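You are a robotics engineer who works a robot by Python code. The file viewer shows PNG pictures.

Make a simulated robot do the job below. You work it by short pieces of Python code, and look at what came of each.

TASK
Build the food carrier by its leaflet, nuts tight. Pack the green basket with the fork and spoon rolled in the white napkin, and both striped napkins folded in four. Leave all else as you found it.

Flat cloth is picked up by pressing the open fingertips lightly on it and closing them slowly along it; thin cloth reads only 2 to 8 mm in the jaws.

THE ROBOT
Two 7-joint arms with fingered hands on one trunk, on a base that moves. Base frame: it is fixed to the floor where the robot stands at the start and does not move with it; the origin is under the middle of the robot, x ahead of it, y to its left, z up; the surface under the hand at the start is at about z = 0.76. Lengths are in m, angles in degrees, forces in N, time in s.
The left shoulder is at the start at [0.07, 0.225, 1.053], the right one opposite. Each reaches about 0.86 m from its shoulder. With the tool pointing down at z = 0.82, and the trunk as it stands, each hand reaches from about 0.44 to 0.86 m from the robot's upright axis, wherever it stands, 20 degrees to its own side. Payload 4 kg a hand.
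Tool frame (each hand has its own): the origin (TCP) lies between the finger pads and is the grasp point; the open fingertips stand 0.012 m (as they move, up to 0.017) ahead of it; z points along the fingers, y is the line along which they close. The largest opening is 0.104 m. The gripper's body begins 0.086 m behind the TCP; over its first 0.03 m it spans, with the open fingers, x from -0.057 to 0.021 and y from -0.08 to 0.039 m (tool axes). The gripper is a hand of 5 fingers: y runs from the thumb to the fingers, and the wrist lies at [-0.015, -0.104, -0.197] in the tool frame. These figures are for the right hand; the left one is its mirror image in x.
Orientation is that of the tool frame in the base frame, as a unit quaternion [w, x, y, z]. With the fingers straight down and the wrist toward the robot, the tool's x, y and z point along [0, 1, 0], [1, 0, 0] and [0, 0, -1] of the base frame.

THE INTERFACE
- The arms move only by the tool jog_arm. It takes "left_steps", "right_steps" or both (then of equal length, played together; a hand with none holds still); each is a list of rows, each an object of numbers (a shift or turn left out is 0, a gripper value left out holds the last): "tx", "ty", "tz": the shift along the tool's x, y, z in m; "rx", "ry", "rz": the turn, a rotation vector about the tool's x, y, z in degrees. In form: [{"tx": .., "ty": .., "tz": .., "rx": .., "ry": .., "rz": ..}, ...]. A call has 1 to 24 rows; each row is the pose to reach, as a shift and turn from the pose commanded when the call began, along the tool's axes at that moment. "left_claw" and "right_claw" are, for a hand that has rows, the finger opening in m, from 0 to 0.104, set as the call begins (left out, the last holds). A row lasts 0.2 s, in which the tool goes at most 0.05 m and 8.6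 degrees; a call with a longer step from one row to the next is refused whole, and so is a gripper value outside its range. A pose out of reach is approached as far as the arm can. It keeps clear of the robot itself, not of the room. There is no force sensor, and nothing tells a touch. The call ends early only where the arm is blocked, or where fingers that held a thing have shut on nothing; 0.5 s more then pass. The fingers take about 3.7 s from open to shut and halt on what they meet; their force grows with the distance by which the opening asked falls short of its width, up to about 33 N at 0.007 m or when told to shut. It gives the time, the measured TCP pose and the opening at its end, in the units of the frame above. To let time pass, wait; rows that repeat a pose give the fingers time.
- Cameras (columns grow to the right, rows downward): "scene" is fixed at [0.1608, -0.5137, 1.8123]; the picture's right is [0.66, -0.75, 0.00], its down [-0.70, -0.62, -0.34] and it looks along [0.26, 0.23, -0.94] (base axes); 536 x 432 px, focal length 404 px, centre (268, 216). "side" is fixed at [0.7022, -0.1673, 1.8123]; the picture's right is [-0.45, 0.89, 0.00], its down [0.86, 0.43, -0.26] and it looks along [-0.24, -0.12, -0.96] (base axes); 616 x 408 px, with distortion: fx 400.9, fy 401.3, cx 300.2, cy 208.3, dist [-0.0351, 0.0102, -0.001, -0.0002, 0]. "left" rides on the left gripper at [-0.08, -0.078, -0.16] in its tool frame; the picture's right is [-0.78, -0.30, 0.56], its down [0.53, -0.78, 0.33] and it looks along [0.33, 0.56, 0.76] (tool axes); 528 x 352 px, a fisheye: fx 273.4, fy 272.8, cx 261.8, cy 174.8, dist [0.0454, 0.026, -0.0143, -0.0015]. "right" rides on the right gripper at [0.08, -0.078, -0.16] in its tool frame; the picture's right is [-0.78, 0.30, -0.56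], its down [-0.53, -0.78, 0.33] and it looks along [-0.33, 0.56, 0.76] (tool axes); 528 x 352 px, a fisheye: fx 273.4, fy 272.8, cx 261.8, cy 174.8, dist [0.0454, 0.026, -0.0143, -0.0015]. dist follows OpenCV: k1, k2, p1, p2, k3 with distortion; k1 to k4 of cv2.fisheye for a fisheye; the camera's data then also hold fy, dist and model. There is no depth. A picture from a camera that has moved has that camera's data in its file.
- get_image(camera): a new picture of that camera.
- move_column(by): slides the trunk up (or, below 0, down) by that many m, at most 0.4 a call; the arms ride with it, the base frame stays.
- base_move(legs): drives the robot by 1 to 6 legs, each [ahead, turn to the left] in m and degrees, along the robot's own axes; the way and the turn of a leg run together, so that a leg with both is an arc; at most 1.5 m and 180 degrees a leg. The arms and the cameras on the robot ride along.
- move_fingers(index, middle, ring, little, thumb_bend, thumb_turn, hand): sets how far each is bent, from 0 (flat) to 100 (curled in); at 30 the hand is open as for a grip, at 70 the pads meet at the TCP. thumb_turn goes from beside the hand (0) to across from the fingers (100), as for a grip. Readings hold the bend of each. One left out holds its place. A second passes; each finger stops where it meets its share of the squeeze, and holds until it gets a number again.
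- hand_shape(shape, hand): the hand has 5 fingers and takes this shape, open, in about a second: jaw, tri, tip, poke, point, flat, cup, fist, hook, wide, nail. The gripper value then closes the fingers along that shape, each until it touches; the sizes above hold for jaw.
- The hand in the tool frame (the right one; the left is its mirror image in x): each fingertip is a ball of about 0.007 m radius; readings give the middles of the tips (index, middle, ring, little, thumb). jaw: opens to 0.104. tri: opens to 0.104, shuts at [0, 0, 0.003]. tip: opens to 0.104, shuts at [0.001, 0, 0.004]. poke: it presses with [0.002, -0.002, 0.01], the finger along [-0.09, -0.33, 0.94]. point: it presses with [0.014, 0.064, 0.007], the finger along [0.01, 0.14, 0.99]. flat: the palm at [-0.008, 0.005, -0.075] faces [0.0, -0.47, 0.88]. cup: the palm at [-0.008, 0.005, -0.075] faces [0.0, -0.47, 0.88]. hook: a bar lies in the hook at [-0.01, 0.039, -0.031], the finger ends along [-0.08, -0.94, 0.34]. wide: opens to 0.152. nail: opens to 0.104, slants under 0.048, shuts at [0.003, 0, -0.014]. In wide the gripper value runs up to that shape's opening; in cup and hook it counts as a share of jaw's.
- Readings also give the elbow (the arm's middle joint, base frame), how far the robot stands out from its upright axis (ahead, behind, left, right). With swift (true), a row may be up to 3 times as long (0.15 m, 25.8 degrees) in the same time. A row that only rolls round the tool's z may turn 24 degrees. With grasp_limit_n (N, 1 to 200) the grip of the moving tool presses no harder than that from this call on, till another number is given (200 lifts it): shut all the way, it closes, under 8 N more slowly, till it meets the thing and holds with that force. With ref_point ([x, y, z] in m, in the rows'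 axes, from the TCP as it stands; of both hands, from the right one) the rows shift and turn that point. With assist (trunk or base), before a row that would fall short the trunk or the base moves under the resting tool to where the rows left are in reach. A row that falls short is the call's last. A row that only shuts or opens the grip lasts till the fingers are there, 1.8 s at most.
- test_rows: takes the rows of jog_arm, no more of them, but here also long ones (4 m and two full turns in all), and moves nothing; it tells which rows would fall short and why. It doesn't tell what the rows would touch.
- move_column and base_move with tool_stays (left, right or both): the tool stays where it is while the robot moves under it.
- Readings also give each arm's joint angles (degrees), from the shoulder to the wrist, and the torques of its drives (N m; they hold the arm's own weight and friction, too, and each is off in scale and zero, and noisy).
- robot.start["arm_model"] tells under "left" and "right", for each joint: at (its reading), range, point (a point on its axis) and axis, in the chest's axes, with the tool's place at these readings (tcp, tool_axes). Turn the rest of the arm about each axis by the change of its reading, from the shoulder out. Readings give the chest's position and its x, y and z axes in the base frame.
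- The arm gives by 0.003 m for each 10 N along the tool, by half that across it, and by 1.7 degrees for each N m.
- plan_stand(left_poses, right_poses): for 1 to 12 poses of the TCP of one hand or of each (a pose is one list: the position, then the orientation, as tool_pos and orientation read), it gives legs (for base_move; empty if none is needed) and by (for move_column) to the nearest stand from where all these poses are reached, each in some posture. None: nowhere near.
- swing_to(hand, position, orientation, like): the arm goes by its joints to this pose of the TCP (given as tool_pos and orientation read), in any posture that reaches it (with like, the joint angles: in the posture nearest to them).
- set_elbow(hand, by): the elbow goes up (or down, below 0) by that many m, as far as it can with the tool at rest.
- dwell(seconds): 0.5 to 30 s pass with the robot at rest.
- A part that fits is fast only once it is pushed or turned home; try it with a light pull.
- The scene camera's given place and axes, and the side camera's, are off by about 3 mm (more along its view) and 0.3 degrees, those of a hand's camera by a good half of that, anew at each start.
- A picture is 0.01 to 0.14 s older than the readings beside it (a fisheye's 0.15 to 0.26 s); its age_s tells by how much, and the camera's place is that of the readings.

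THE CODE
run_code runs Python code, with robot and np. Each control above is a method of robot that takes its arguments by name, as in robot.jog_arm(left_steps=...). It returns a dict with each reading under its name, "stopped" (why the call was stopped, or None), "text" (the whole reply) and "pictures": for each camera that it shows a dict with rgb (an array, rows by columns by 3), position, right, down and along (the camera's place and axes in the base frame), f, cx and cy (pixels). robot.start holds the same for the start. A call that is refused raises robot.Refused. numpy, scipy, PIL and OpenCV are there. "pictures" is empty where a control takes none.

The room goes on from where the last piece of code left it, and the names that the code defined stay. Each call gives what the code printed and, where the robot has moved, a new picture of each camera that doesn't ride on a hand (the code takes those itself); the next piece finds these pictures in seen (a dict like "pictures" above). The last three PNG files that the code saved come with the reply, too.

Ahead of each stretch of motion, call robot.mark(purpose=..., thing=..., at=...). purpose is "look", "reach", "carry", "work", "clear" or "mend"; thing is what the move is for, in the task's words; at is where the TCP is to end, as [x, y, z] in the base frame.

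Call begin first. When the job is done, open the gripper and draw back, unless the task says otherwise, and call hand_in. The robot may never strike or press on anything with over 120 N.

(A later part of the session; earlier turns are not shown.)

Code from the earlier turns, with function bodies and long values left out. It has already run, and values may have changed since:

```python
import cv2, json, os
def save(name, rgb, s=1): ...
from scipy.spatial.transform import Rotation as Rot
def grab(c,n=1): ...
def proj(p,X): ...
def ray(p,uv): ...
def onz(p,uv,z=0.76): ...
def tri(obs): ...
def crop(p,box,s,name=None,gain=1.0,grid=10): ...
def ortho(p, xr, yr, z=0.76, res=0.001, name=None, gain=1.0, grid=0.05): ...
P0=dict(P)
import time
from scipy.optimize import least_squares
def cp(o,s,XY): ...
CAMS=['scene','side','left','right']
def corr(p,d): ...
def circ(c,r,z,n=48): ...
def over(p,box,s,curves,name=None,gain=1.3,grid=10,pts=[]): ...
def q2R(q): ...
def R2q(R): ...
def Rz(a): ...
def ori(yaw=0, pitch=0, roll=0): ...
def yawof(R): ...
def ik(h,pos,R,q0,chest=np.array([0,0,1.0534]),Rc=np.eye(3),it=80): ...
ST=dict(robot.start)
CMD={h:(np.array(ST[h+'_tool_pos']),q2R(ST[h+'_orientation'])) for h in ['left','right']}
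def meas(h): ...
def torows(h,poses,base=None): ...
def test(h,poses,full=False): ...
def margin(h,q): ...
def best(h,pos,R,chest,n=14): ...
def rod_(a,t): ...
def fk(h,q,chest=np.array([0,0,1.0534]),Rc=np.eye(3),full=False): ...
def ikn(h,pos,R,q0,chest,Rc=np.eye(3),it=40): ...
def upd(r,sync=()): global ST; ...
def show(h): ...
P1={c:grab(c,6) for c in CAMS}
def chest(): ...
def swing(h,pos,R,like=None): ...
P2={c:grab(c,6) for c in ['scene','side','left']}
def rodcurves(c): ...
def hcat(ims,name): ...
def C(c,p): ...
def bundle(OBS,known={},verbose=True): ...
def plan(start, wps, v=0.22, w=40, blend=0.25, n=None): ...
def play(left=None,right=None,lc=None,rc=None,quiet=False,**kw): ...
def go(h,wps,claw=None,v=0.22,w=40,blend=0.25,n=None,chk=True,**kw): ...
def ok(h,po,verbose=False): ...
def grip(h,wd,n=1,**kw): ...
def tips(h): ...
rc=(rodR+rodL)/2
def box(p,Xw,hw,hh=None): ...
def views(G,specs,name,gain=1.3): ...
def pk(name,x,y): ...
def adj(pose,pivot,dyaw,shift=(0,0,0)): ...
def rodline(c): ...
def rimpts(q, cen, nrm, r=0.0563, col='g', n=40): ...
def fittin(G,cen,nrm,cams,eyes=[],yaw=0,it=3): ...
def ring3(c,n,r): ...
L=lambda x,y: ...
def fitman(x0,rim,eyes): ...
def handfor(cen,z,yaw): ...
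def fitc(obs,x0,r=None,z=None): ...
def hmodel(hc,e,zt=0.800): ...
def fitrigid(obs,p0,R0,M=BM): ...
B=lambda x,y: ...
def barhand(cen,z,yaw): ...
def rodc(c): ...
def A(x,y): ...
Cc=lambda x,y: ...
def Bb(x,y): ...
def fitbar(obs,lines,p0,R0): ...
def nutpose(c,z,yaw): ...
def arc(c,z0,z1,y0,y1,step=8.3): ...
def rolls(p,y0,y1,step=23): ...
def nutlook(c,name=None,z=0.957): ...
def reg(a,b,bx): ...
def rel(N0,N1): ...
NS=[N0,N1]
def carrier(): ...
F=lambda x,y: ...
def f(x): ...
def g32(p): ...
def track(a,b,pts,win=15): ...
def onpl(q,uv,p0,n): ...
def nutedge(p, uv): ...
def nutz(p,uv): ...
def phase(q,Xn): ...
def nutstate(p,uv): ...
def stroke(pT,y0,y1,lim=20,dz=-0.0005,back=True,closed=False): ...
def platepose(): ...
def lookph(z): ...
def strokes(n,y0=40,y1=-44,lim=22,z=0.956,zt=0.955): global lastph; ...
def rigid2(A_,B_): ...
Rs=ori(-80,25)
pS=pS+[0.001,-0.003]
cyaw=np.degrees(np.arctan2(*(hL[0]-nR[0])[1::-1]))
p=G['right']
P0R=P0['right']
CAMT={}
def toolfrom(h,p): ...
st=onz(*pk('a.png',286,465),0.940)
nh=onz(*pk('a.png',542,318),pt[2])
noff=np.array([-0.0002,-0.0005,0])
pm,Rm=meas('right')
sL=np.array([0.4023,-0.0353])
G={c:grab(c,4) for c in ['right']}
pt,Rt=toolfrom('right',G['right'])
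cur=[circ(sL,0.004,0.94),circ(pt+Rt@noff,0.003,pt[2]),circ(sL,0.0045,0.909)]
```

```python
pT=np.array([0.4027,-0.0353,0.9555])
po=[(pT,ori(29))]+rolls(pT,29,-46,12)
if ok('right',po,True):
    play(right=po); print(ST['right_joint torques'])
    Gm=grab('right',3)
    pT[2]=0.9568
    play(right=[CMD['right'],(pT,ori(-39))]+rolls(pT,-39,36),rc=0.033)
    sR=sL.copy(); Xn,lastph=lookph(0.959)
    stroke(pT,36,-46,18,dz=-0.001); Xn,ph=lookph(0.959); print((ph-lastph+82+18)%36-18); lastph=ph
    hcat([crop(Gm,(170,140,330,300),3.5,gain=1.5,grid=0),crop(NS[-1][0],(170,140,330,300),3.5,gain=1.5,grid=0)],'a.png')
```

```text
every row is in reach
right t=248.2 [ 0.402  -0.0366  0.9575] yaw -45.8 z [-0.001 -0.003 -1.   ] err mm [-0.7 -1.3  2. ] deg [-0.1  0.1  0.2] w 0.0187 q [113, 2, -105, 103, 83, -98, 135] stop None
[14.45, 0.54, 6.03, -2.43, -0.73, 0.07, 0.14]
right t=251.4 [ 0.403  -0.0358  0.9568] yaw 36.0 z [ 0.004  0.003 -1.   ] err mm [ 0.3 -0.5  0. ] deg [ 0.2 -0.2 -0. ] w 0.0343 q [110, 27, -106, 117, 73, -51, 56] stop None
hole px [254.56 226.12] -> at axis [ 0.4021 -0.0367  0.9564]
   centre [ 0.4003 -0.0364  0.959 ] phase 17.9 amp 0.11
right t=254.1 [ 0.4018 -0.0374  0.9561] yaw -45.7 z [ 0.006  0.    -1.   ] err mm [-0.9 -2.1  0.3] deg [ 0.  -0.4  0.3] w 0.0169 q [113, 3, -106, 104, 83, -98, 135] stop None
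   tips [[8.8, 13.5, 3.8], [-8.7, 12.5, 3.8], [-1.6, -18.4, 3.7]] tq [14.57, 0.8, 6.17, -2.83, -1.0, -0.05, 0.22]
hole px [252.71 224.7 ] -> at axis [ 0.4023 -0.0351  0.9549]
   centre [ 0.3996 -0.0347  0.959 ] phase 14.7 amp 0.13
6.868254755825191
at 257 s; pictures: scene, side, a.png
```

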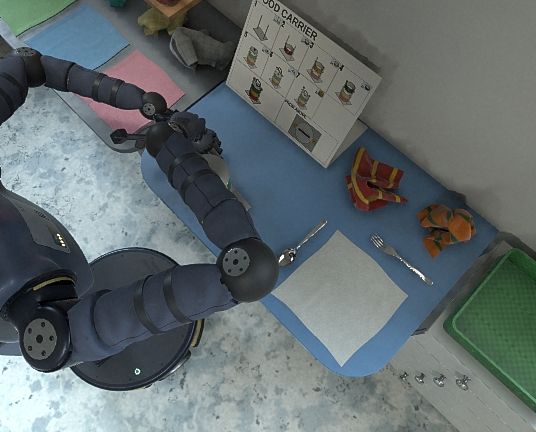

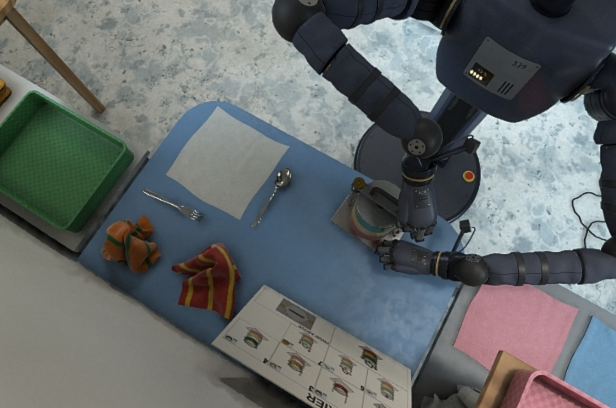

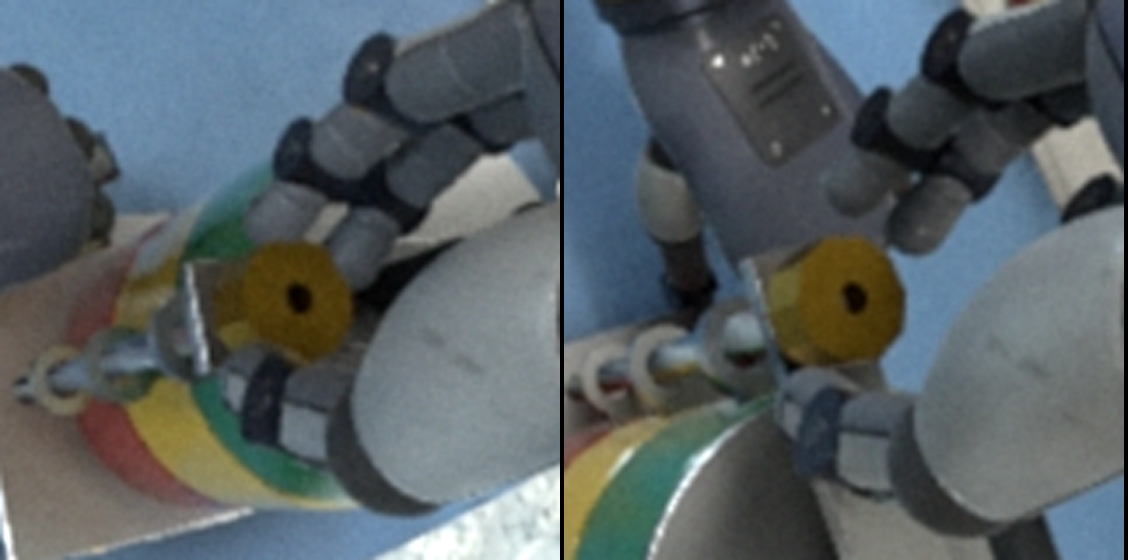

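```python
pT=np.array([0.4023,-0.0360,0.9565]); S0=grab('side',3)
def carrier():
    s=reg(S0,grab('side',3),(323,212,343,232)); print('   plate shift (side px)',np.round(s,2)); return np.linalg.norm(s)
def stroke(pT,y0,y1,lim=20,dz=-0.0003,back=True):
    pT=np.array(pT); pD=pT+[0,0,dz]
    a=play(right=[CMD['right'],(pD,ori(y0-7))]+rolls(pD,y0-7,y1,20),rc=0.0,grasp_limit_n=lim,quiet=True)
    tp=np.array(ST['right_fingertips'])[[0,1,4]]*1000; er=(meas('right')[0]-pD)*1000
    print('t %.0f err'%ST['clock'],np.round(er,1),'tips',np.round(tp,1).tolist(),'tq',ST['right_joint torques'][4:])
    if a and back: a=play(right=[CMD['right'],(pT,ori(y1+7))]+rolls(pT,y1+7,y0),rc=0.033,quiet=True)
    return a,tp,er
a,tp,er=stroke(pT,36,-46,18,dz=0.0025); NSTR=3
def strokes(n,lim=20):
    global NSTR,lastph
    for k in range(n):
        z=max(0.9567-0.00016*NSTR,0.9545)
        a,tp,er=stroke([pT[0],pT[1],z],36,-46,lim); NSTR+=1
        p=grab('right',3); NS.append((p,None))
        if not a or carrier()>0.6 or abs(tp[2,0])>3.5 or np.abs(er).max()>3: print('stop at',NSTR); break
if er[2]<-1.2: strokes(7)
hcat([crop(n[0],(225,200,280,252),4,gain=2.0,grid=0) for n in NS[-7:]],'b.png')
```

```text
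t 259 err [ 0.  -0.8 -2.1] tips [[8.4, 15.2, 3.7], [-8.4, 13.2, 3.9], [-0.9, -19.2, 2.9]] tq [-1.1, -0.79, 0.22]
t 264 err [-1.  -1.2 -0.1] tips [[9.0, 14.2, 3.9], [-9.2, 13.4, 3.7], [-4.0, -18.7, 2.4]] tq [-1.44, -0.31, 0.3]
   plate shift (side px) [ 0.84 -0.99]
stop at 4
at 267 s; pictures: scene, side, b.png
```

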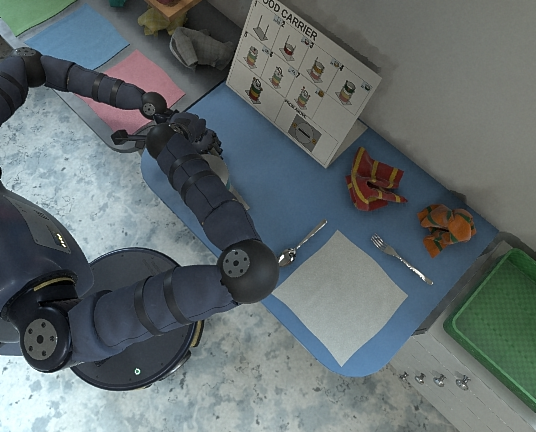

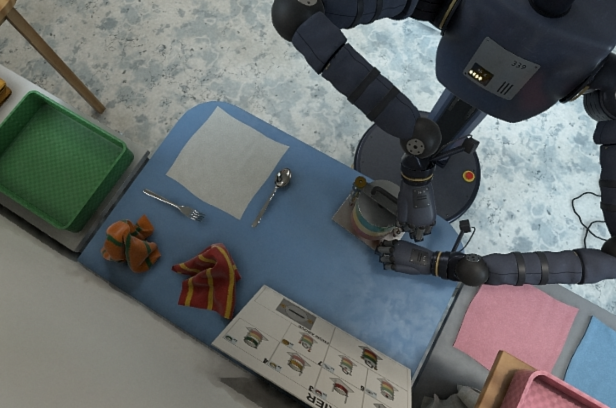

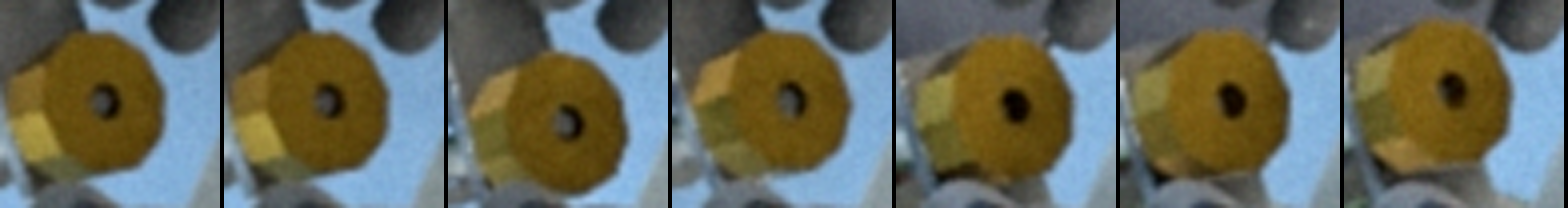

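```python
def nutcentre(z,guess):
    time.sleep(0.3); p=grab('right',4); q=C('right',p); Xn=np.array([*guess[:2],z]); im=q['rgb'].astype(np.float32); yel=(im[...,0]-im[...,2])/(im[...,0]+im[...,2]+10)
    for it in range(2):
        v=Xn[:2]-q['position'][:2]; a0=np.arctan2(v[1],v[0]); E=[]
        for t in a0+np.radians(np.linspace(-95,95,39)):
            rr=np.linspace(0.007,0.019,37); W=Xn+np.outer(rr,[np.cos(t),np.sin(t),0]); uv=proj(q,W).astype(np.float32); y=cv2.remap(yel,uv[:,:1],uv[:,1:],cv2.INTER_LINEAR)[:,0]
            hi=np.median(y[:8]); lo=np.median(y[-6:])
            if hi-lo<0.3: continue
            R_=cv2.remap(im[...,0]-im[...,2],uv[:,:1],uv[:,1:],cv2.INTER_LINEAR)[:,0]; thr=(np.median(R_[:8])+np.median(R_[-6:]))/2; k=np.argmax(R_<thr)
            if k: E.append(W[k-1,:2]+(W[k,:2]-W[k-1,:2])*(R_[k-1]-thr)/(R_[k-1]-R_[k]))
        E=np.array(E); s=least_squares(lambda c:1000*(np.linalg.norm(E-c,axis=1)-0.0127),Xn[:2],loss='soft_l1',f_scale=0.4,x_scale=0.001); Xn[:2]=s.x
    ph,am=phase(q,Xn); NS.append((p,None)); print('   centre',np.round(Xn,4),'phase %.1f'%ph); return Xn,ph
Xn,lastph=nutcentre(0.9565,pT)
pT[:2]=Xn[:2]*0.7+pT[:2]*0.3; print(pT)
play(right=[(np.array([pT[0],pT[1],0.956]),ori(38))],quiet=True); S0=grab('side',3)
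def strokes(n,y0=38,y1=-37,lim=20):
    global NSTR,lastph,ANG
    for k in range(n):
        z=max(0.9567-ANG/360*0.0007,0.9545)
        a,tp,er=stroke([pT[0],pT[1],z],y0,y1,lim); NSTR+=1; ANG+=y0-y1
        Xn,ph=nutcentre(0.9572-ANG/360*0.0008,pT); dev=(ph-lastph-(y1-y0)+18)%36-18; lastph=ph; print('   lag %.1f total %d'%(dev,ANG))
        if not a or carrier()>0.6 or abs(tp[2,0])>3.5 or np.abs(er).max()>3: print('stop at',NSTR); break
ANG=328
strokes(7)
hcat([crop(n[0],(225,200,280,252),4,gain=2.0,grid=0) for n in NS[-7:]],'b.png')
```

```text
centre [ 0.4005 -0.0343  0.9565] phase 10.8
[ 0.4011 -0.0348  0.9565]
t 270 err [ 0.1 -0.6 -0.5] tips [[10.1, 14.1, 3.7], [-8.6, 13.2, 2.5], [-0.2, -18.5, 3.0]] tq [-0.92, -0.92, 0.07]
   centre [ 0.4028 -0.0336  0.9563] phase 9.1
   lag 1.3 total 403
   plate shift (side px) [0.1  0.12]
t 275 err [ 0.1 -0.6 -0. ] tips [[9.4, 15.4, 3.3], [-8.6, 14.4, 2.3], [-0.9, -18.2, 3.0]] tq [-0.73, -1.0, 0.06]
   centre [ 0.4013 -0.0331  0.9561] phase 8.9
   lag 2.8 total 478
   plate shift (side px) [0.01 0.05]
t 280 err [-0.3 -0.9 -0.1] tips [[9.8, 14.2, 4.4], [-9.0, 13.4, 2.9], [-0.6, -16.8, 2.7]] tq [-0.52, -0.9, 0.04]
   centre [ 0.4022 -0.034   0.956 ] phase 6.4
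   lag 0.5 total 553
   plate shift (side px) [-0.01 -0.36]
t 284 err [-0.1 -0.9 -0.1] tips [[9.3, 14.7, 5.4], [-9.3, 13.7, 2.6], [-0.4, -17.9, 2.4]] tq [-0.71, -0.93, 0.0]
   centre [ 0.4015 -0.034   0.9558] phase 7.0
   lag 3.6 total 628
   plate shift (side px) [-0.04 -0.01]
t 289 err [ 0.  -0.1 -0.3] tips [[8.9, 16.5, 3.4], [-8.2, 15.2, 3.3], [-0.3, -17.6, 3.3]] tq [-1.08, -1.36, 0.17]
   centre [ 0.4012 -0.0331  0.9556] phase 34.7
   lag -5.3 total 703
   plate shift (side px) [-0.06 -0.02]
t 294 err [ 0.  -0.7 -0.3] tips [[8.5, 15.3, 4.3], [-8.2, 13.6, 2.7], [0.5, -18.2, 3.0]] tq [-0.43, -0.83, 0.01]
   centre [ 0.4011 -0.0336  0.9555] phase 33.7
   lag 2.0 total 778
   plate shift (side px) [ 0.12 -0.16]
t 299 err [ 0.2 -0.5 -0.2] tips [[9.9, 14.5, 5.1], [-8.8, 14.0, 4.0], [-1.1, -18.5, 2.2]] tq [-0.82, -0.9, 0.0]
   centre [ 0.4012 -0.0337  0.9553] phase 34.7
   lag 4.0 total 853
   plate shift (side px) [ 0.21 -0.47]
at 302 s; pictures: scene, side, b.png
```

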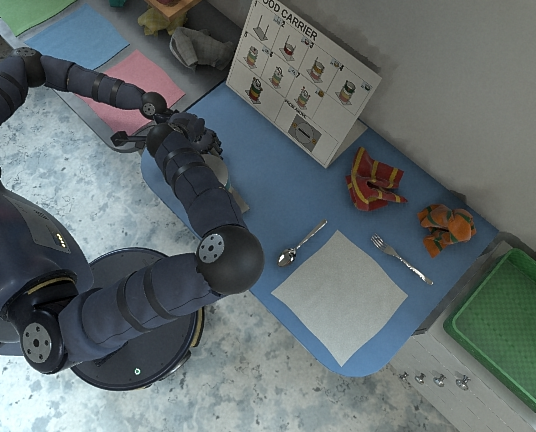

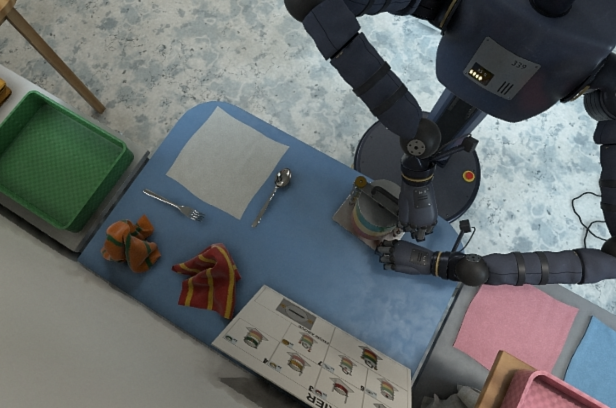

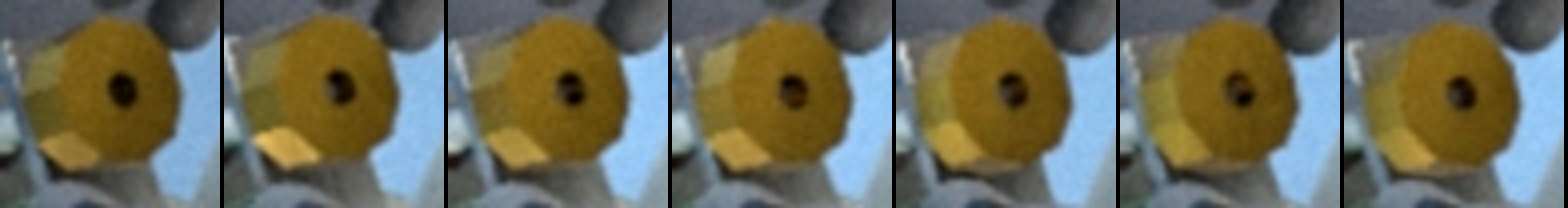

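```python
pT[:2]=[0.4013,-0.0344]; S0=grab('side',3)
strokes(8,38,-39)
hcat([crop(n[0],(225,200,280,252),3.6,gain=2.0,grid=0) for n in NS[-8:]],'b.png')
```

```text
t 304 err [ 0.  -0.2 -0.3] tips [[9.5, 15.0, 4.0], [-8.6, 15.8, 3.3], [-2.0, -17.0, 3.5]] tq [-0.55, -0.98, 0.04]
   centre [ 0.4019 -0.034   0.9551] phase 6.0
   lag 12.3 total 930
   plate shift (side px) [-0.14  0.28]
t 309 err [ 0.2 -0.5 -0.5] tips [[10.2, 13.3, 4.3], [-8.8, 14.3, 2.5], [-1.5, -18.1, 3.2]] tq [-0.73, -1.26, 0.03]
   centre [ 0.4009 -0.0337  0.955 ] phase 32.9
   lag -4.0 total 1007
   plate shift (side px) [-0.14  0.18]
t 314 err [-0.8  0.  -0.3] tips [[9.7, 16.3, 3.5], [-9.6, 14.9, 3.1], [-1.6, -17.0, 3.2]] tq [-1.1, -1.09, 0.22]
   centre [ 0.4007 -0.0333  0.9548] phase 35.3
   lag 7.3 total 1084
   plate shift (side px) [-0.17  0.04]
t 319 err [-0.4  0.2 -0.5] tips [[8.6, 16.0, 2.7], [-8.7, 15.6, 3.2], [-0.7, -16.9, 3.0]] tq [-0.82, -1.25, 0.08]
   centre [ 0.4008 -0.0343  0.9546] phase 33.5
   lag 3.3 total 1161
   plate shift (side px) [-0.17  0.16]
t 324 err [-0.1 -0.3 -0.4] tips [[9.0, 14.8, 4.4], [-8.7, 15.2, 2.7], [-1.1, -17.2, 1.4]] tq [-0.37, -1.04, -0.04]
   centre [ 0.4004 -0.0345  0.9544] phase 34.1
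   lag 5.6 total 1238
   plate shift (side px) [-0.36  0.48]
stop at 16
at 327 s; pictures: scene, side, b.png
```

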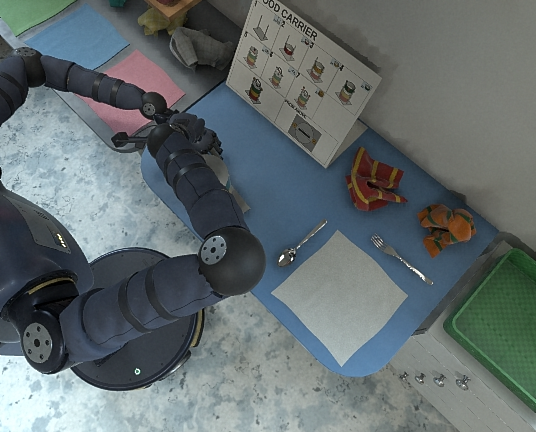

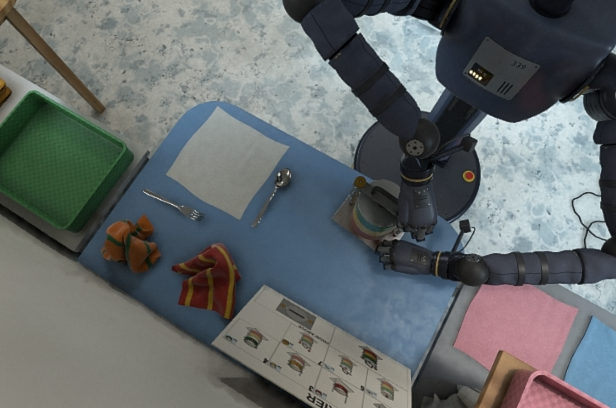

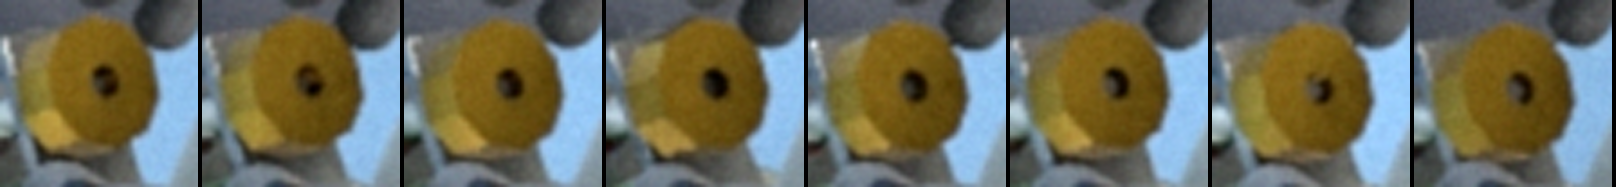

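```python
pT[:2]=[0.4009,-0.0346]; S0=grab('side',3)
def strokes(n,y0=38,y1=-37,lim=20):
    global NSTR,lastph,ANG
    for k in range(n):
        z=max(0.9567-ANG/360*0.0007,0.9545)
        a,tp,er=stroke([pT[0],pT[1],z],y0,y1,lim); NSTR+=1; ANG+=y0-y1
        Xn,ph=nutcentre(0.9572-ANG/360*0.0008,pT); dev=(ph-lastph-(y1-y0)+18)%36-18; lastph=ph; print('   lag %.1f total %d'%(dev,ANG))
        if not a or carrier()>1.2 or abs(tp[2,0])>3.3 or np.abs(er).max()>2.5: print('stop at',NSTR); break
strokes(5,38,-39)
hcat([crop(n[0],(225,200,280,252),4.5,gain=2.0,grid=0) for n in NS[-6:]],'b.png')
```

```text
t 329 err [ 0.3 -0.3 -0.8] tips [[8.1, 14.8, 4.3], [-9.0, 14.4, 3.9], [-1.0, -16.6, 2.1]] tq [-0.68, -1.2, 0.07]
   centre [ 0.4008 -0.034   0.9543] phase 34.4
   lag 5.3 total 1315
   plate shift (side px) [-0.1  -0.04]
t 334 err [ 0.3 -0.5 -0.6] tips [[9.6, 15.3, 3.9], [-8.9, 15.4, 2.2], [0.1, -16.3, 2.2]] tq [-0.61, -1.15, 0.03]
   centre [ 0.4007 -0.0334  0.9541] phase 33.2
   lag 3.8 total 1392
   plate shift (side px) [0.04 0.04]
t 339 err [ 0.  -0.7 -0.6] tips [[10.4, 14.9, 4.2], [-9.2, 16.4, 3.2], [-1.8, -16.6, 2.9]] tq [-0.66, -0.92, 0.01]
   centre [ 0.4015 -0.0344  0.9539] phase 34.0
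   lag 5.9 total 1469
   plate shift (side px) [-0.16  0.15]
t 345 err [ 0.2 -0.2 -0.4] tips [[9.9, 13.5, 3.2], [-9.0, 15.8, 3.3], [-0.5, -17.4, 3.1]] tq [-0.88, -0.67, 0.1]
   centre [ 0.4017 -0.0343  0.9538] phase 33.9
   lag 4.9 total 1546
   plate shift (side px) [ 0.05 -0.26]
t 350 err [ 0.4 -1.2  0.1] tips [[9.7, 15.4, 3.5], [-9.0, 13.0, 3.1], [-5.2, -16.1, 2.5]] tq [-0.99, -0.05, 0.34]
   centre [ 0.4006 -0.0323  0.9536] phase 30.1
   lag 1.2 total 1623
   plate shift (side px) [ 1.36 -1.32]
stop at 21
at 353 s; pictures: scene, side, b.png
```

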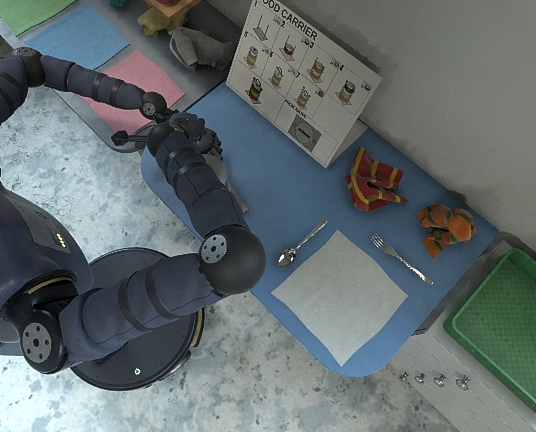

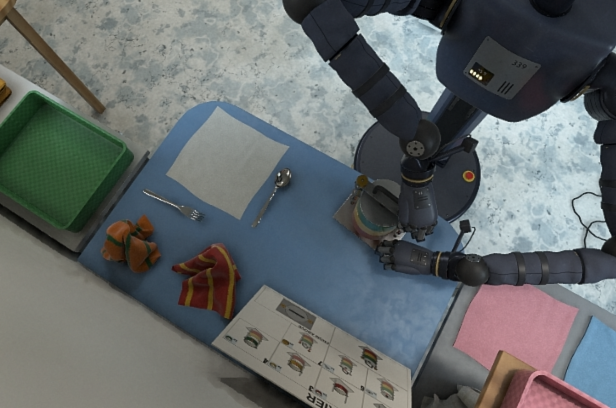

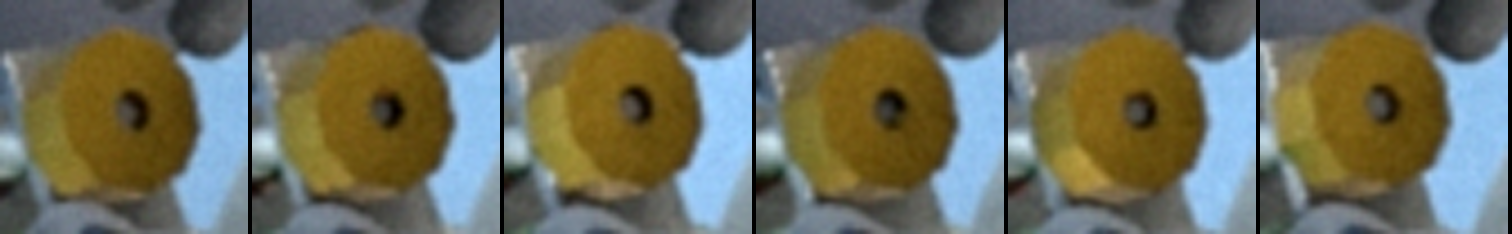

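```python
pT=np.array([0.4007,-0.0331,0.9548])
play(right=[(pT,ori(31)),(pT,ori(24)),(pT,ori(24))],quiet=True)
Xa,pa=nutcentre(0.9537,pT); S0=grab('side',3)
play(right=[CMD['right']],rc=0.0,grasp_limit_n=30,quiet=True); pics=[NS[-1][0],grab('right',3)]
print(np.round(np.array(ST['right_fingertips'])[[0,1,4]]*1000,1).tolist(),ST['right_joint torques'])
play(right=rolls(pT,24,2,6)+[(pT,ori(2))]); pics.append(grab('right',3))
print(np.round(np.array(ST['right_fingertips'])[[0,1,4]]*1000,1).tolist(),ST['right_joint torques'])
grip('right',0.036,1,quiet=True)
Xb,pb_=nutcentre(0.9537,pT); pics.append(NS[-1][0]); carrier()
hcat([crop(p,(210,180,295,265),4.5,gain=2,grid=0) for p in pics],'b.png')
```

```text
centre [ 0.3998 -0.0343  0.9537] phase 30.3
[[8.7, 17.1, 4.3], [-8.5, 15.2, 3.5], [-0.8, -17.2, 1.9]] [14.82, 0.28, 6.51, -3.15, -0.59, 0.37, 0.1]
right t=357.4 [ 0.4012 -0.0336  0.9541] yaw 2.3 z [ 0.006  0.003 -1.   ] err mm [ 0.5 -0.5 -0.7] deg [ 0.2 -0.3  0.3] w 0.0164 q [122, 14, -115, 118, 70, -64, 101] stop None
[[9.2, 16.4, 3.5], [-8.7, 16.2, 4.4], [-5.2, -16.1, 3.2]] [14.69, 0.81, 6.3, -3.34, -0.91, -0.04, 0.22]
   centre [ 0.4007 -0.0316  0.9537] phase 29.7
   plate shift (side px) [ 0.94 -1.3 ]
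at 359 s; pictures: scene, side, b.png
```

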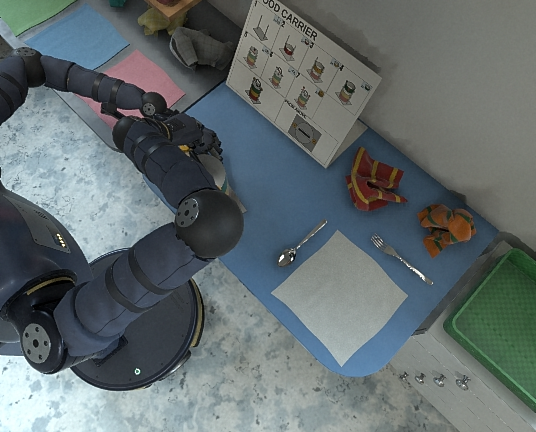

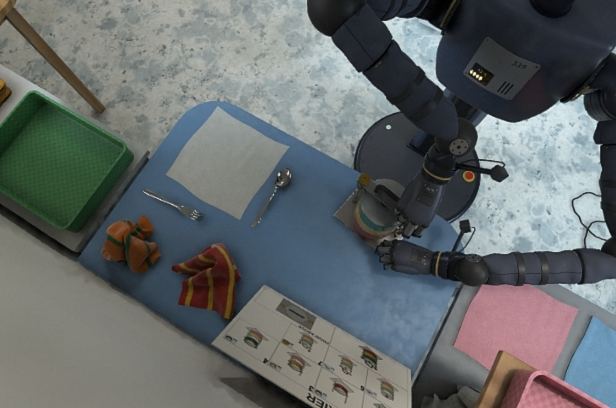

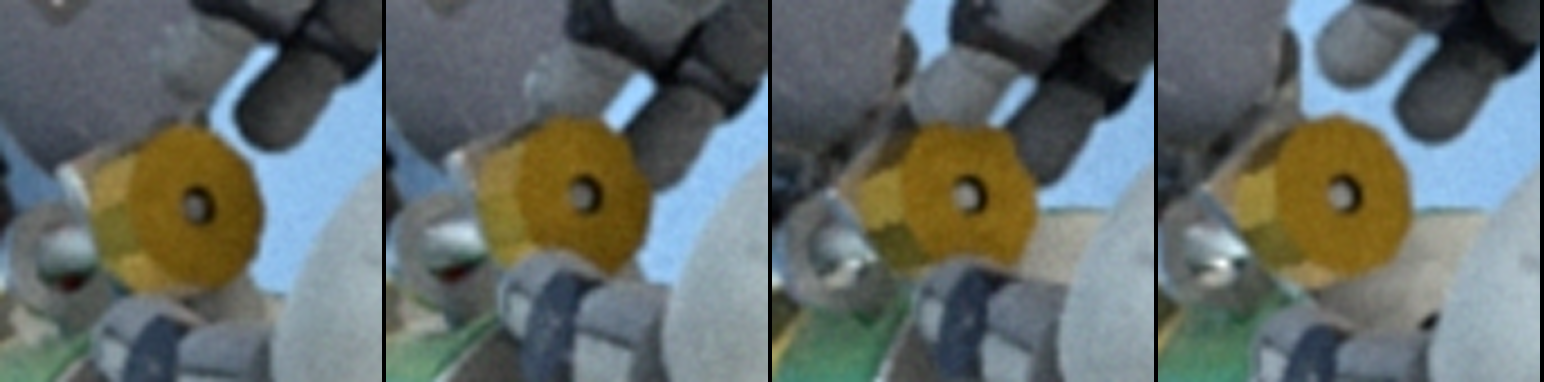

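```python
hcat([crop(P2['right'],(30,280,200,345),6,gain=1.4)],'a.png')
hcat([crop(P0['right'],(85,85,200,215),6,gain=1.4),crop(P1['left'],(420,55,515,245),4.2,gain=1.4)],'b.png')
hcat([crop(P2['side'],(0,75,175,265),4.5,gain=1.3),crop(P2['scene'],(400,225,536,432),4.2,gain=1.3)],'c.png')
```

```text
at 359 s; pictures: a.png, b.png, c.png
```

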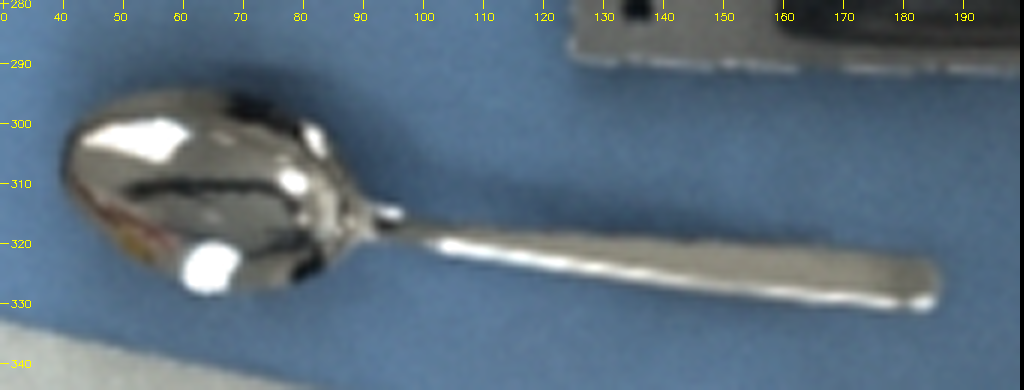

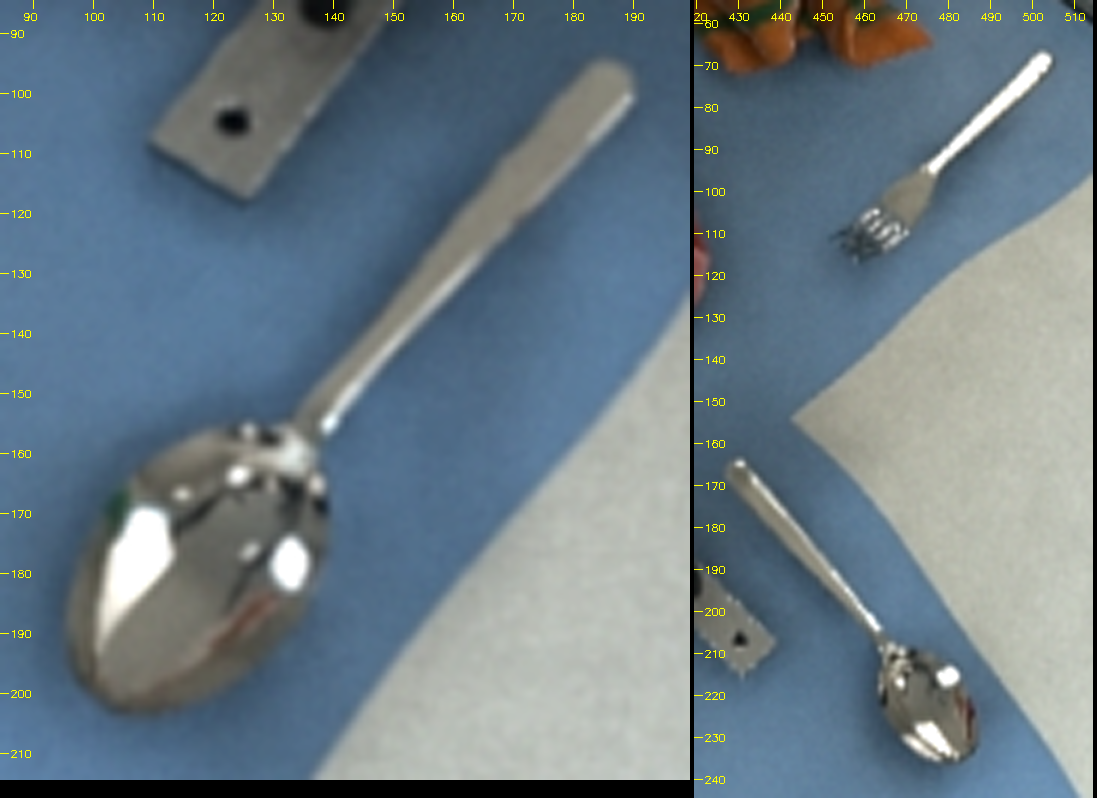

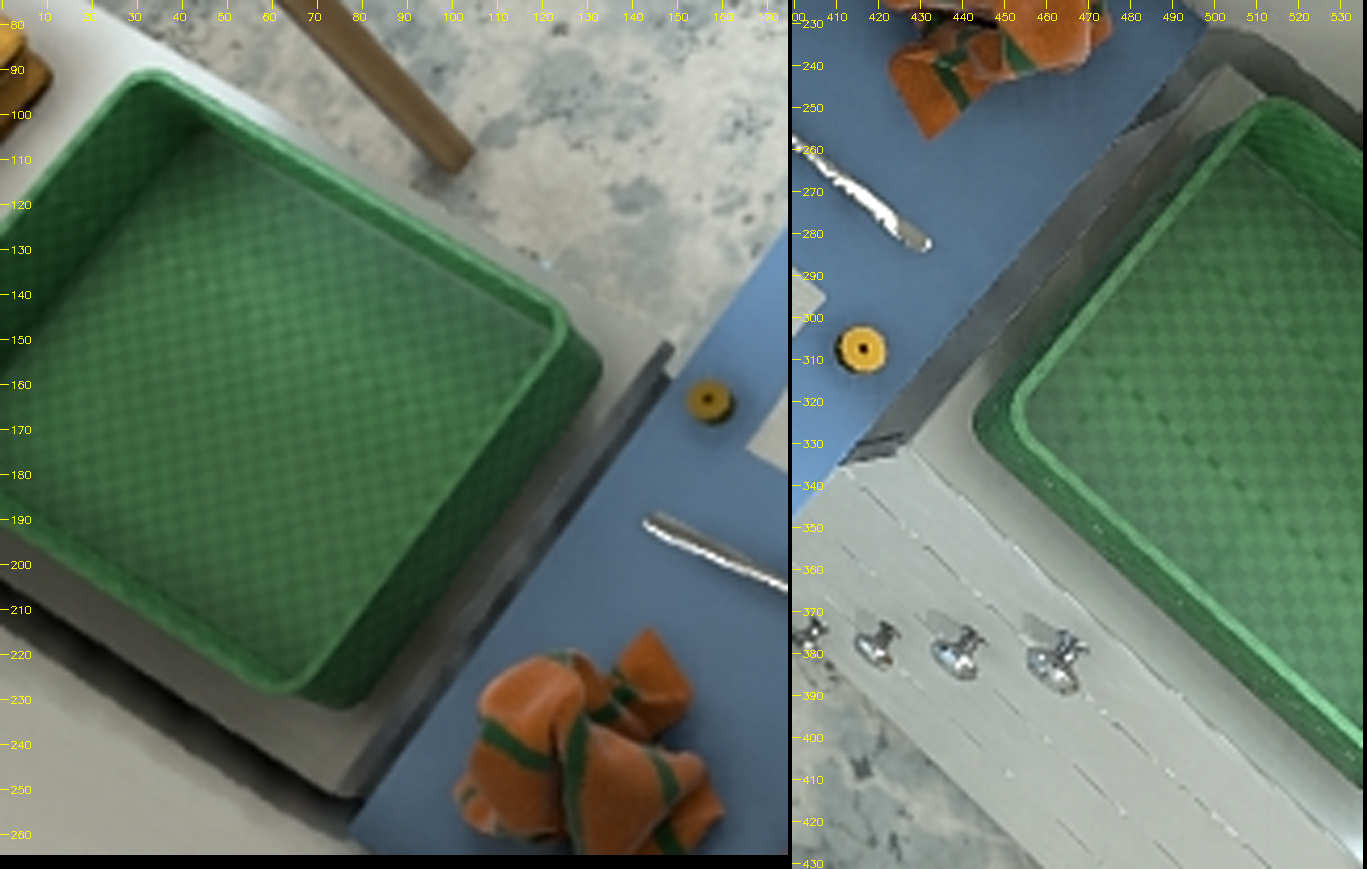

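```python
a=lambda x,y:(C('right',P2['right']),cp((30,280),6,(x,y))); b=lambda x,y:(C('right',P0['right']),cp((85,85),6,(x,y))); l=lambda x,y:(C('left',P1['left']),cp((420,55),4.2,(x-694,y)))
sd_=lambda x,y:(C('side',P2['side']),cp((0,75),4.5,(x,y))); sc_=lambda x,y:(C('scene',P2['scene']),cp((400,225),4.2,(x-792,y)))
print('spoon end',tri([a(940,283),b(622,65),l(736,460)]))
print('spoon neck',tri([a(372,223),b(308,428),l(884,643)]))
print('spoon tip',tri([a(62,160),b(100,700),l(962,757)]))
Ps,Pc=C('side',P2['side']),C('scene',P2['scene'])
print('fork end',tri([sd_(642,521),sc_(931,247),l(1049,55)]))
print('fork neck',tri([l(930,170),(Ps,cp((0,0),2.5,(447,517))),(Pc,cp((0,0),2.5,(988,637)))]))
print('fork tip',tri([l(846,252),(Ps,cp((0,0),2.5,(504,546))),(Pc,cp((0,0),2.5,(932,590)))]))
print('basket rim NL',tri([sd_(561,325),sc_(1017,412)]),'FL',tri([sd_(288,689),sc_(1272,102)]))
print('basket foot NL',tri([sd_(601,367),sc_(973,425)]))
print('cab FL',tri([sd_(337,797),sc_(1225,65)]))
zr=0.8
ortho(Ps,(-1.2,1.0),(-2.0,0.9),0.0,0.003,'a.png',grid=0.2,gain=1.2); ortho(Pc,(-1.0,1.0),(-1.8,1.0),0.0,0.003,'b.png',grid=0.2,gain=1.2)
```

```text
spoon end (array([ 0.5472, -0.3818,  0.7651]), [0.73, 0.84, 0.85])
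spoon neck (array([ 0.4249, -0.3741,  0.7726]), [1.41, 0.63, 1.15])
spoon tip (array([ 0.3614, -0.3697,  0.7699]), [1.52, 0.14, 1.0])
fork end (array([ 0.5941, -0.7026,  0.7582]), [0.62, 0.31, 0.41])
fork neck (array([ 0.5898, -0.5828,  0.77  ]), [0.77, 1.08, 0.76])
fork tip (array([ 0.5895, -0.5086,  0.7752]), [0.82, 1.55, 0.97])
basket rim NL (array([ 0.5194, -0.7778,  0.8277]), [0.19, 0.21]) FL (array([ 0.7751, -0.7953,  0.8269]), [0.49, 0.51])
basket foot NL (array([ 0.5197, -0.7801,  0.7615]), [0.26, 0.3])
cab FL (array([ 0.8226, -0.7799,  0.7518]), [0.2, 0.2])
at 359 s; pictures: a.png, b.png
```

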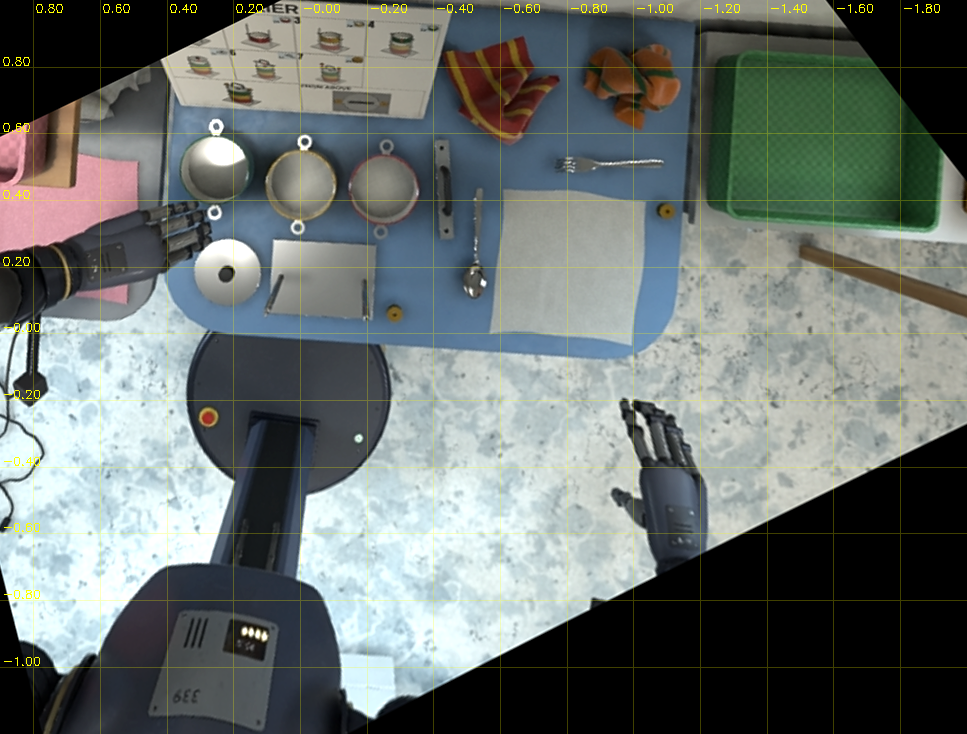

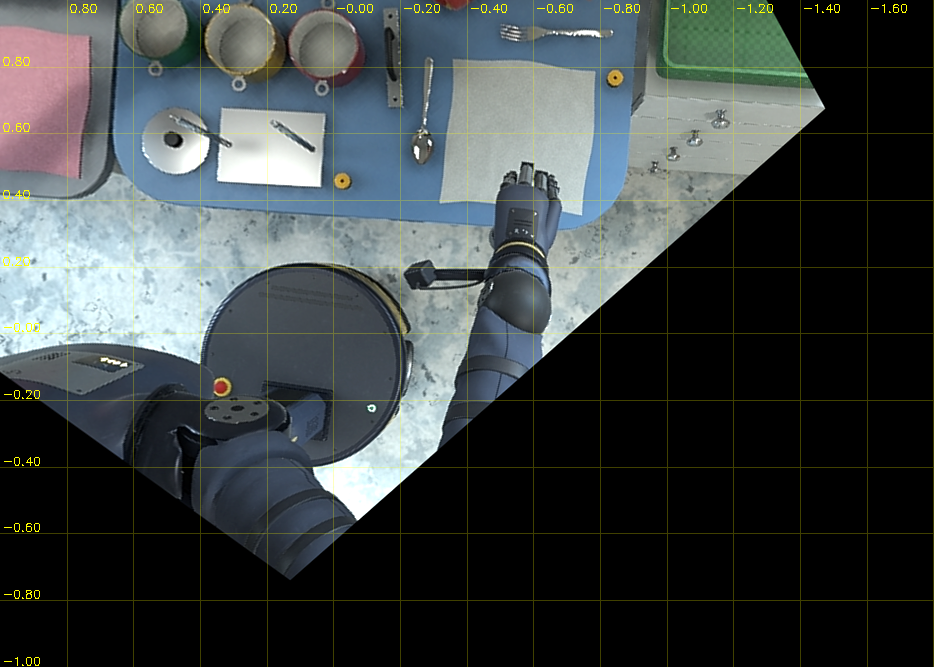

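```python
robot.mark(purpose='clear',thing='food carrier',at=[0.41,-0.1,1.04])
pr=plan(CMD['right'],[((pT[0],pT[1],1.02),ori(2),0.12),((0.42,-0.16,1.04),ori(25)),((0.44,-0.32,1.0),ori(62)),((0.448,-0.3756,0.90),ori(86.3)),((0.448,-0.3756,0.82),ori(86.3),0.15)],v=0.22)
pl=plan(CMD['left'],[((pS[0]+0.003,pS[1]+0.01,0.80),Rs,0.06),((0.46,0.05,0.86),ori(-70,15),0.12),((0.44,0.14,0.93),ori(-35,10),0.12)],w=25)
print(len(pr),len(pl))
if ok('right',pr) and ok('left',pl):
    play(left=pl[:6],right=pr[:6],quiet=True)
    robot.mark(purpose='reach',thing='spoon',at=[0.448,-0.3756,0.772])
    play(left=pl[6:],right=pr[6:])
    upd(robot.hand_shape(shape='nail',hand='right')); print(ST['right_width'],ST['right_fingertips'])
G={c:grab(c,5) for c in CAMS}
SP=np.array([[0.3614,-0.3697,0.7699],[0.4249,-0.3741,0.7726],[0.5472,-0.3818,0.7651]])
views(G,[('right',SP[1]+[0.02,0,0],110,3.5,[SP]),('left',np.array([*rc,0.87]),100,3.5)],'a.png')
```

```text
18 15
left t=364.9 [0.4397 0.1409 0.9301] yaw -34.9 z [ 0.145 -0.102 -0.984] err mm [-0.3  0.9  0.1] deg [-0.1 -0.2  0.1] w 0.0036 q [85, 74, -88, 132, 57, -51, 43] stop None
right t=364.9 [ 0.4499 -0.3754  0.8195] yaw 86.4 z [-0.002  0.004 -1.   ] err mm [ 1.9  0.2 -0.5] deg [0.2 0.1 0.1] w 0.0369 q [86, 52, -103, 68, 133, -70, -91] stop None
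0.0983 [[0.0007, 0.058, 0.0031], [-0.0094, -0.0046, -0.0427], [-0.0253, -0.007, -0.055], [-0.0365, -0.0083, -0.0614], [0.0001, -0.0587, 0.002]]
a.png [('right', (110, 122, 330, 342), 3.5, 0), ('left', (328, 0, 528, 200), 3.5, 774)]
at 366 s; pictures: scene, side, a.png
```

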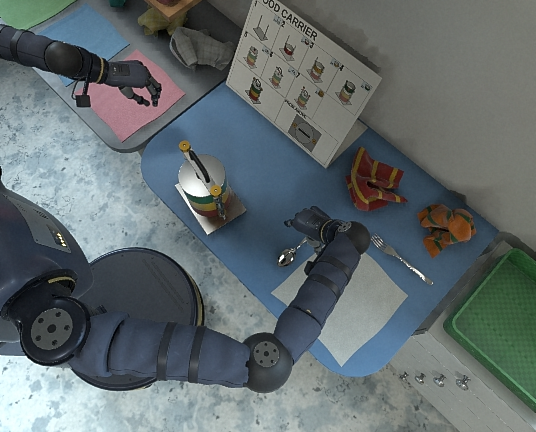

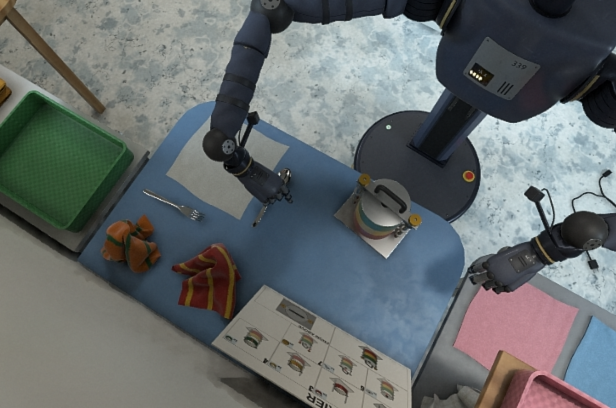

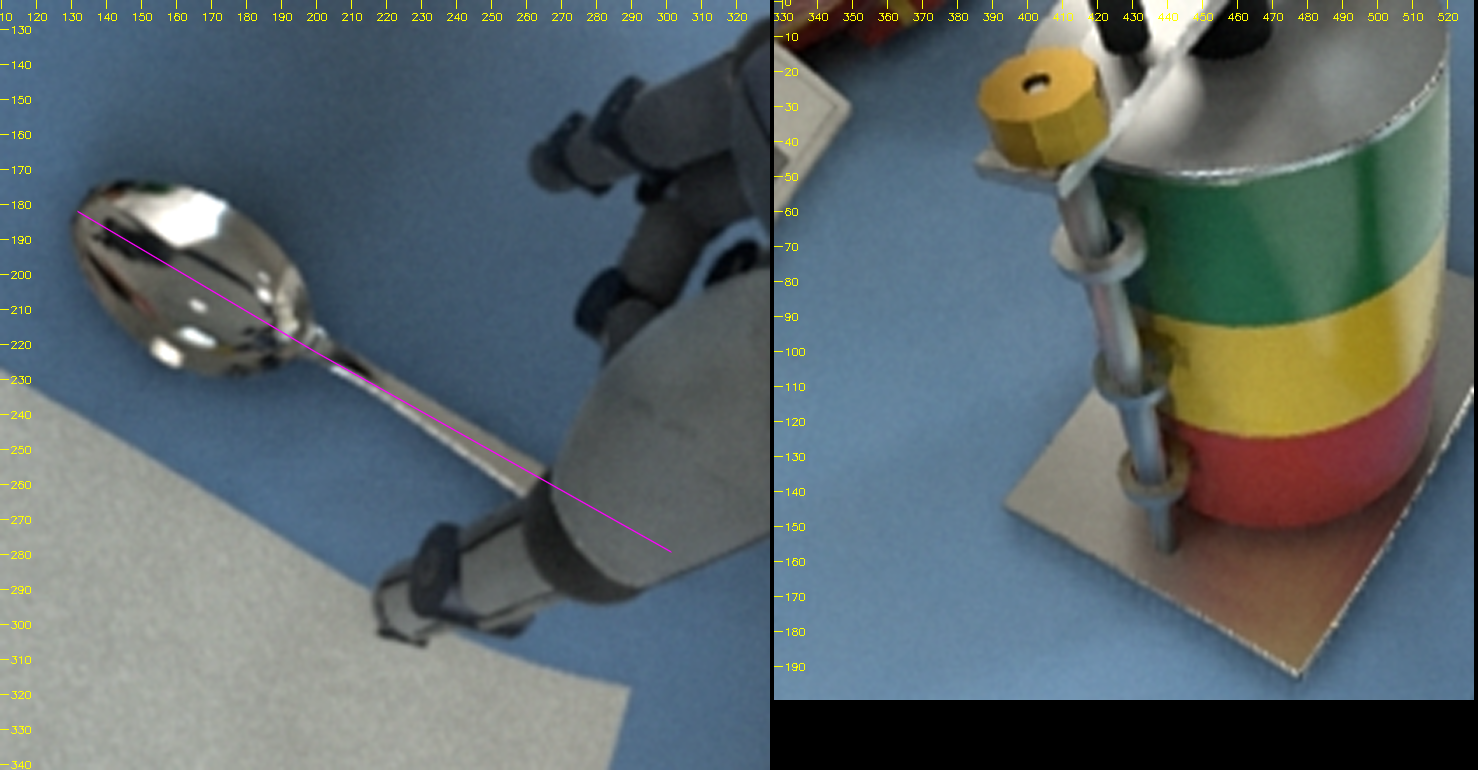

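```python
def sync(h):
    p=robot.get_image(camera=h)['pictures'][h]; pt,Rt=toolfrom(h,p); pm,Rm=meas(h)
    CMD[h]=((pm+pt)/2,Rot.from_matrix([Rm,Rt,CMD[h][1]]).mean().as_matrix())
sync('right')
Rsp=ori(86.3); sg=np.array([0.446,-0.3757])
go('right',[((*sg,0.785),Rsp)],claw=0.024,v=0.06,n=6)
grip('right',0.024,1,quiet=True)
print(ST['right_width'],ST['right_fingertips'],tips('right')[[0,4]])
G={c:grab(c,4) for c in ['right']}
views(G,[('right',SP[1]+[0.02,0,0],70,5,[SP],[[t[0],t[1],0.768] for t in tips('right')[[0,4]]])],'a.png')
```

```text
right t=367.5 [ 0.4468 -0.3772  0.7854] yaw 86.4 z [ 0.004 -0.004 -1.   ] err mm [ 0.8 -1.5  0.4] deg [-0.2 -0.2  0.1] w 0.0273 q [82, 51, -102, 67, 132, -68, -93] stop None
0.0239 [[0.0018, 0.0192, -0.0142], [-0.0089, -0.0039, -0.0469], [-0.0256, -0.0067, -0.0561], [-0.0359, -0.0081, -0.0623], [0.002, -0.0197, -0.0154]] [[ 0.4461 -0.3577  0.7996]
 [ 0.4435 -0.3965  0.8008]]
a.png [('right', (174, 154, 314, 294), 5, 0)]
at 368 s; pictures: scene, side, a.png
```

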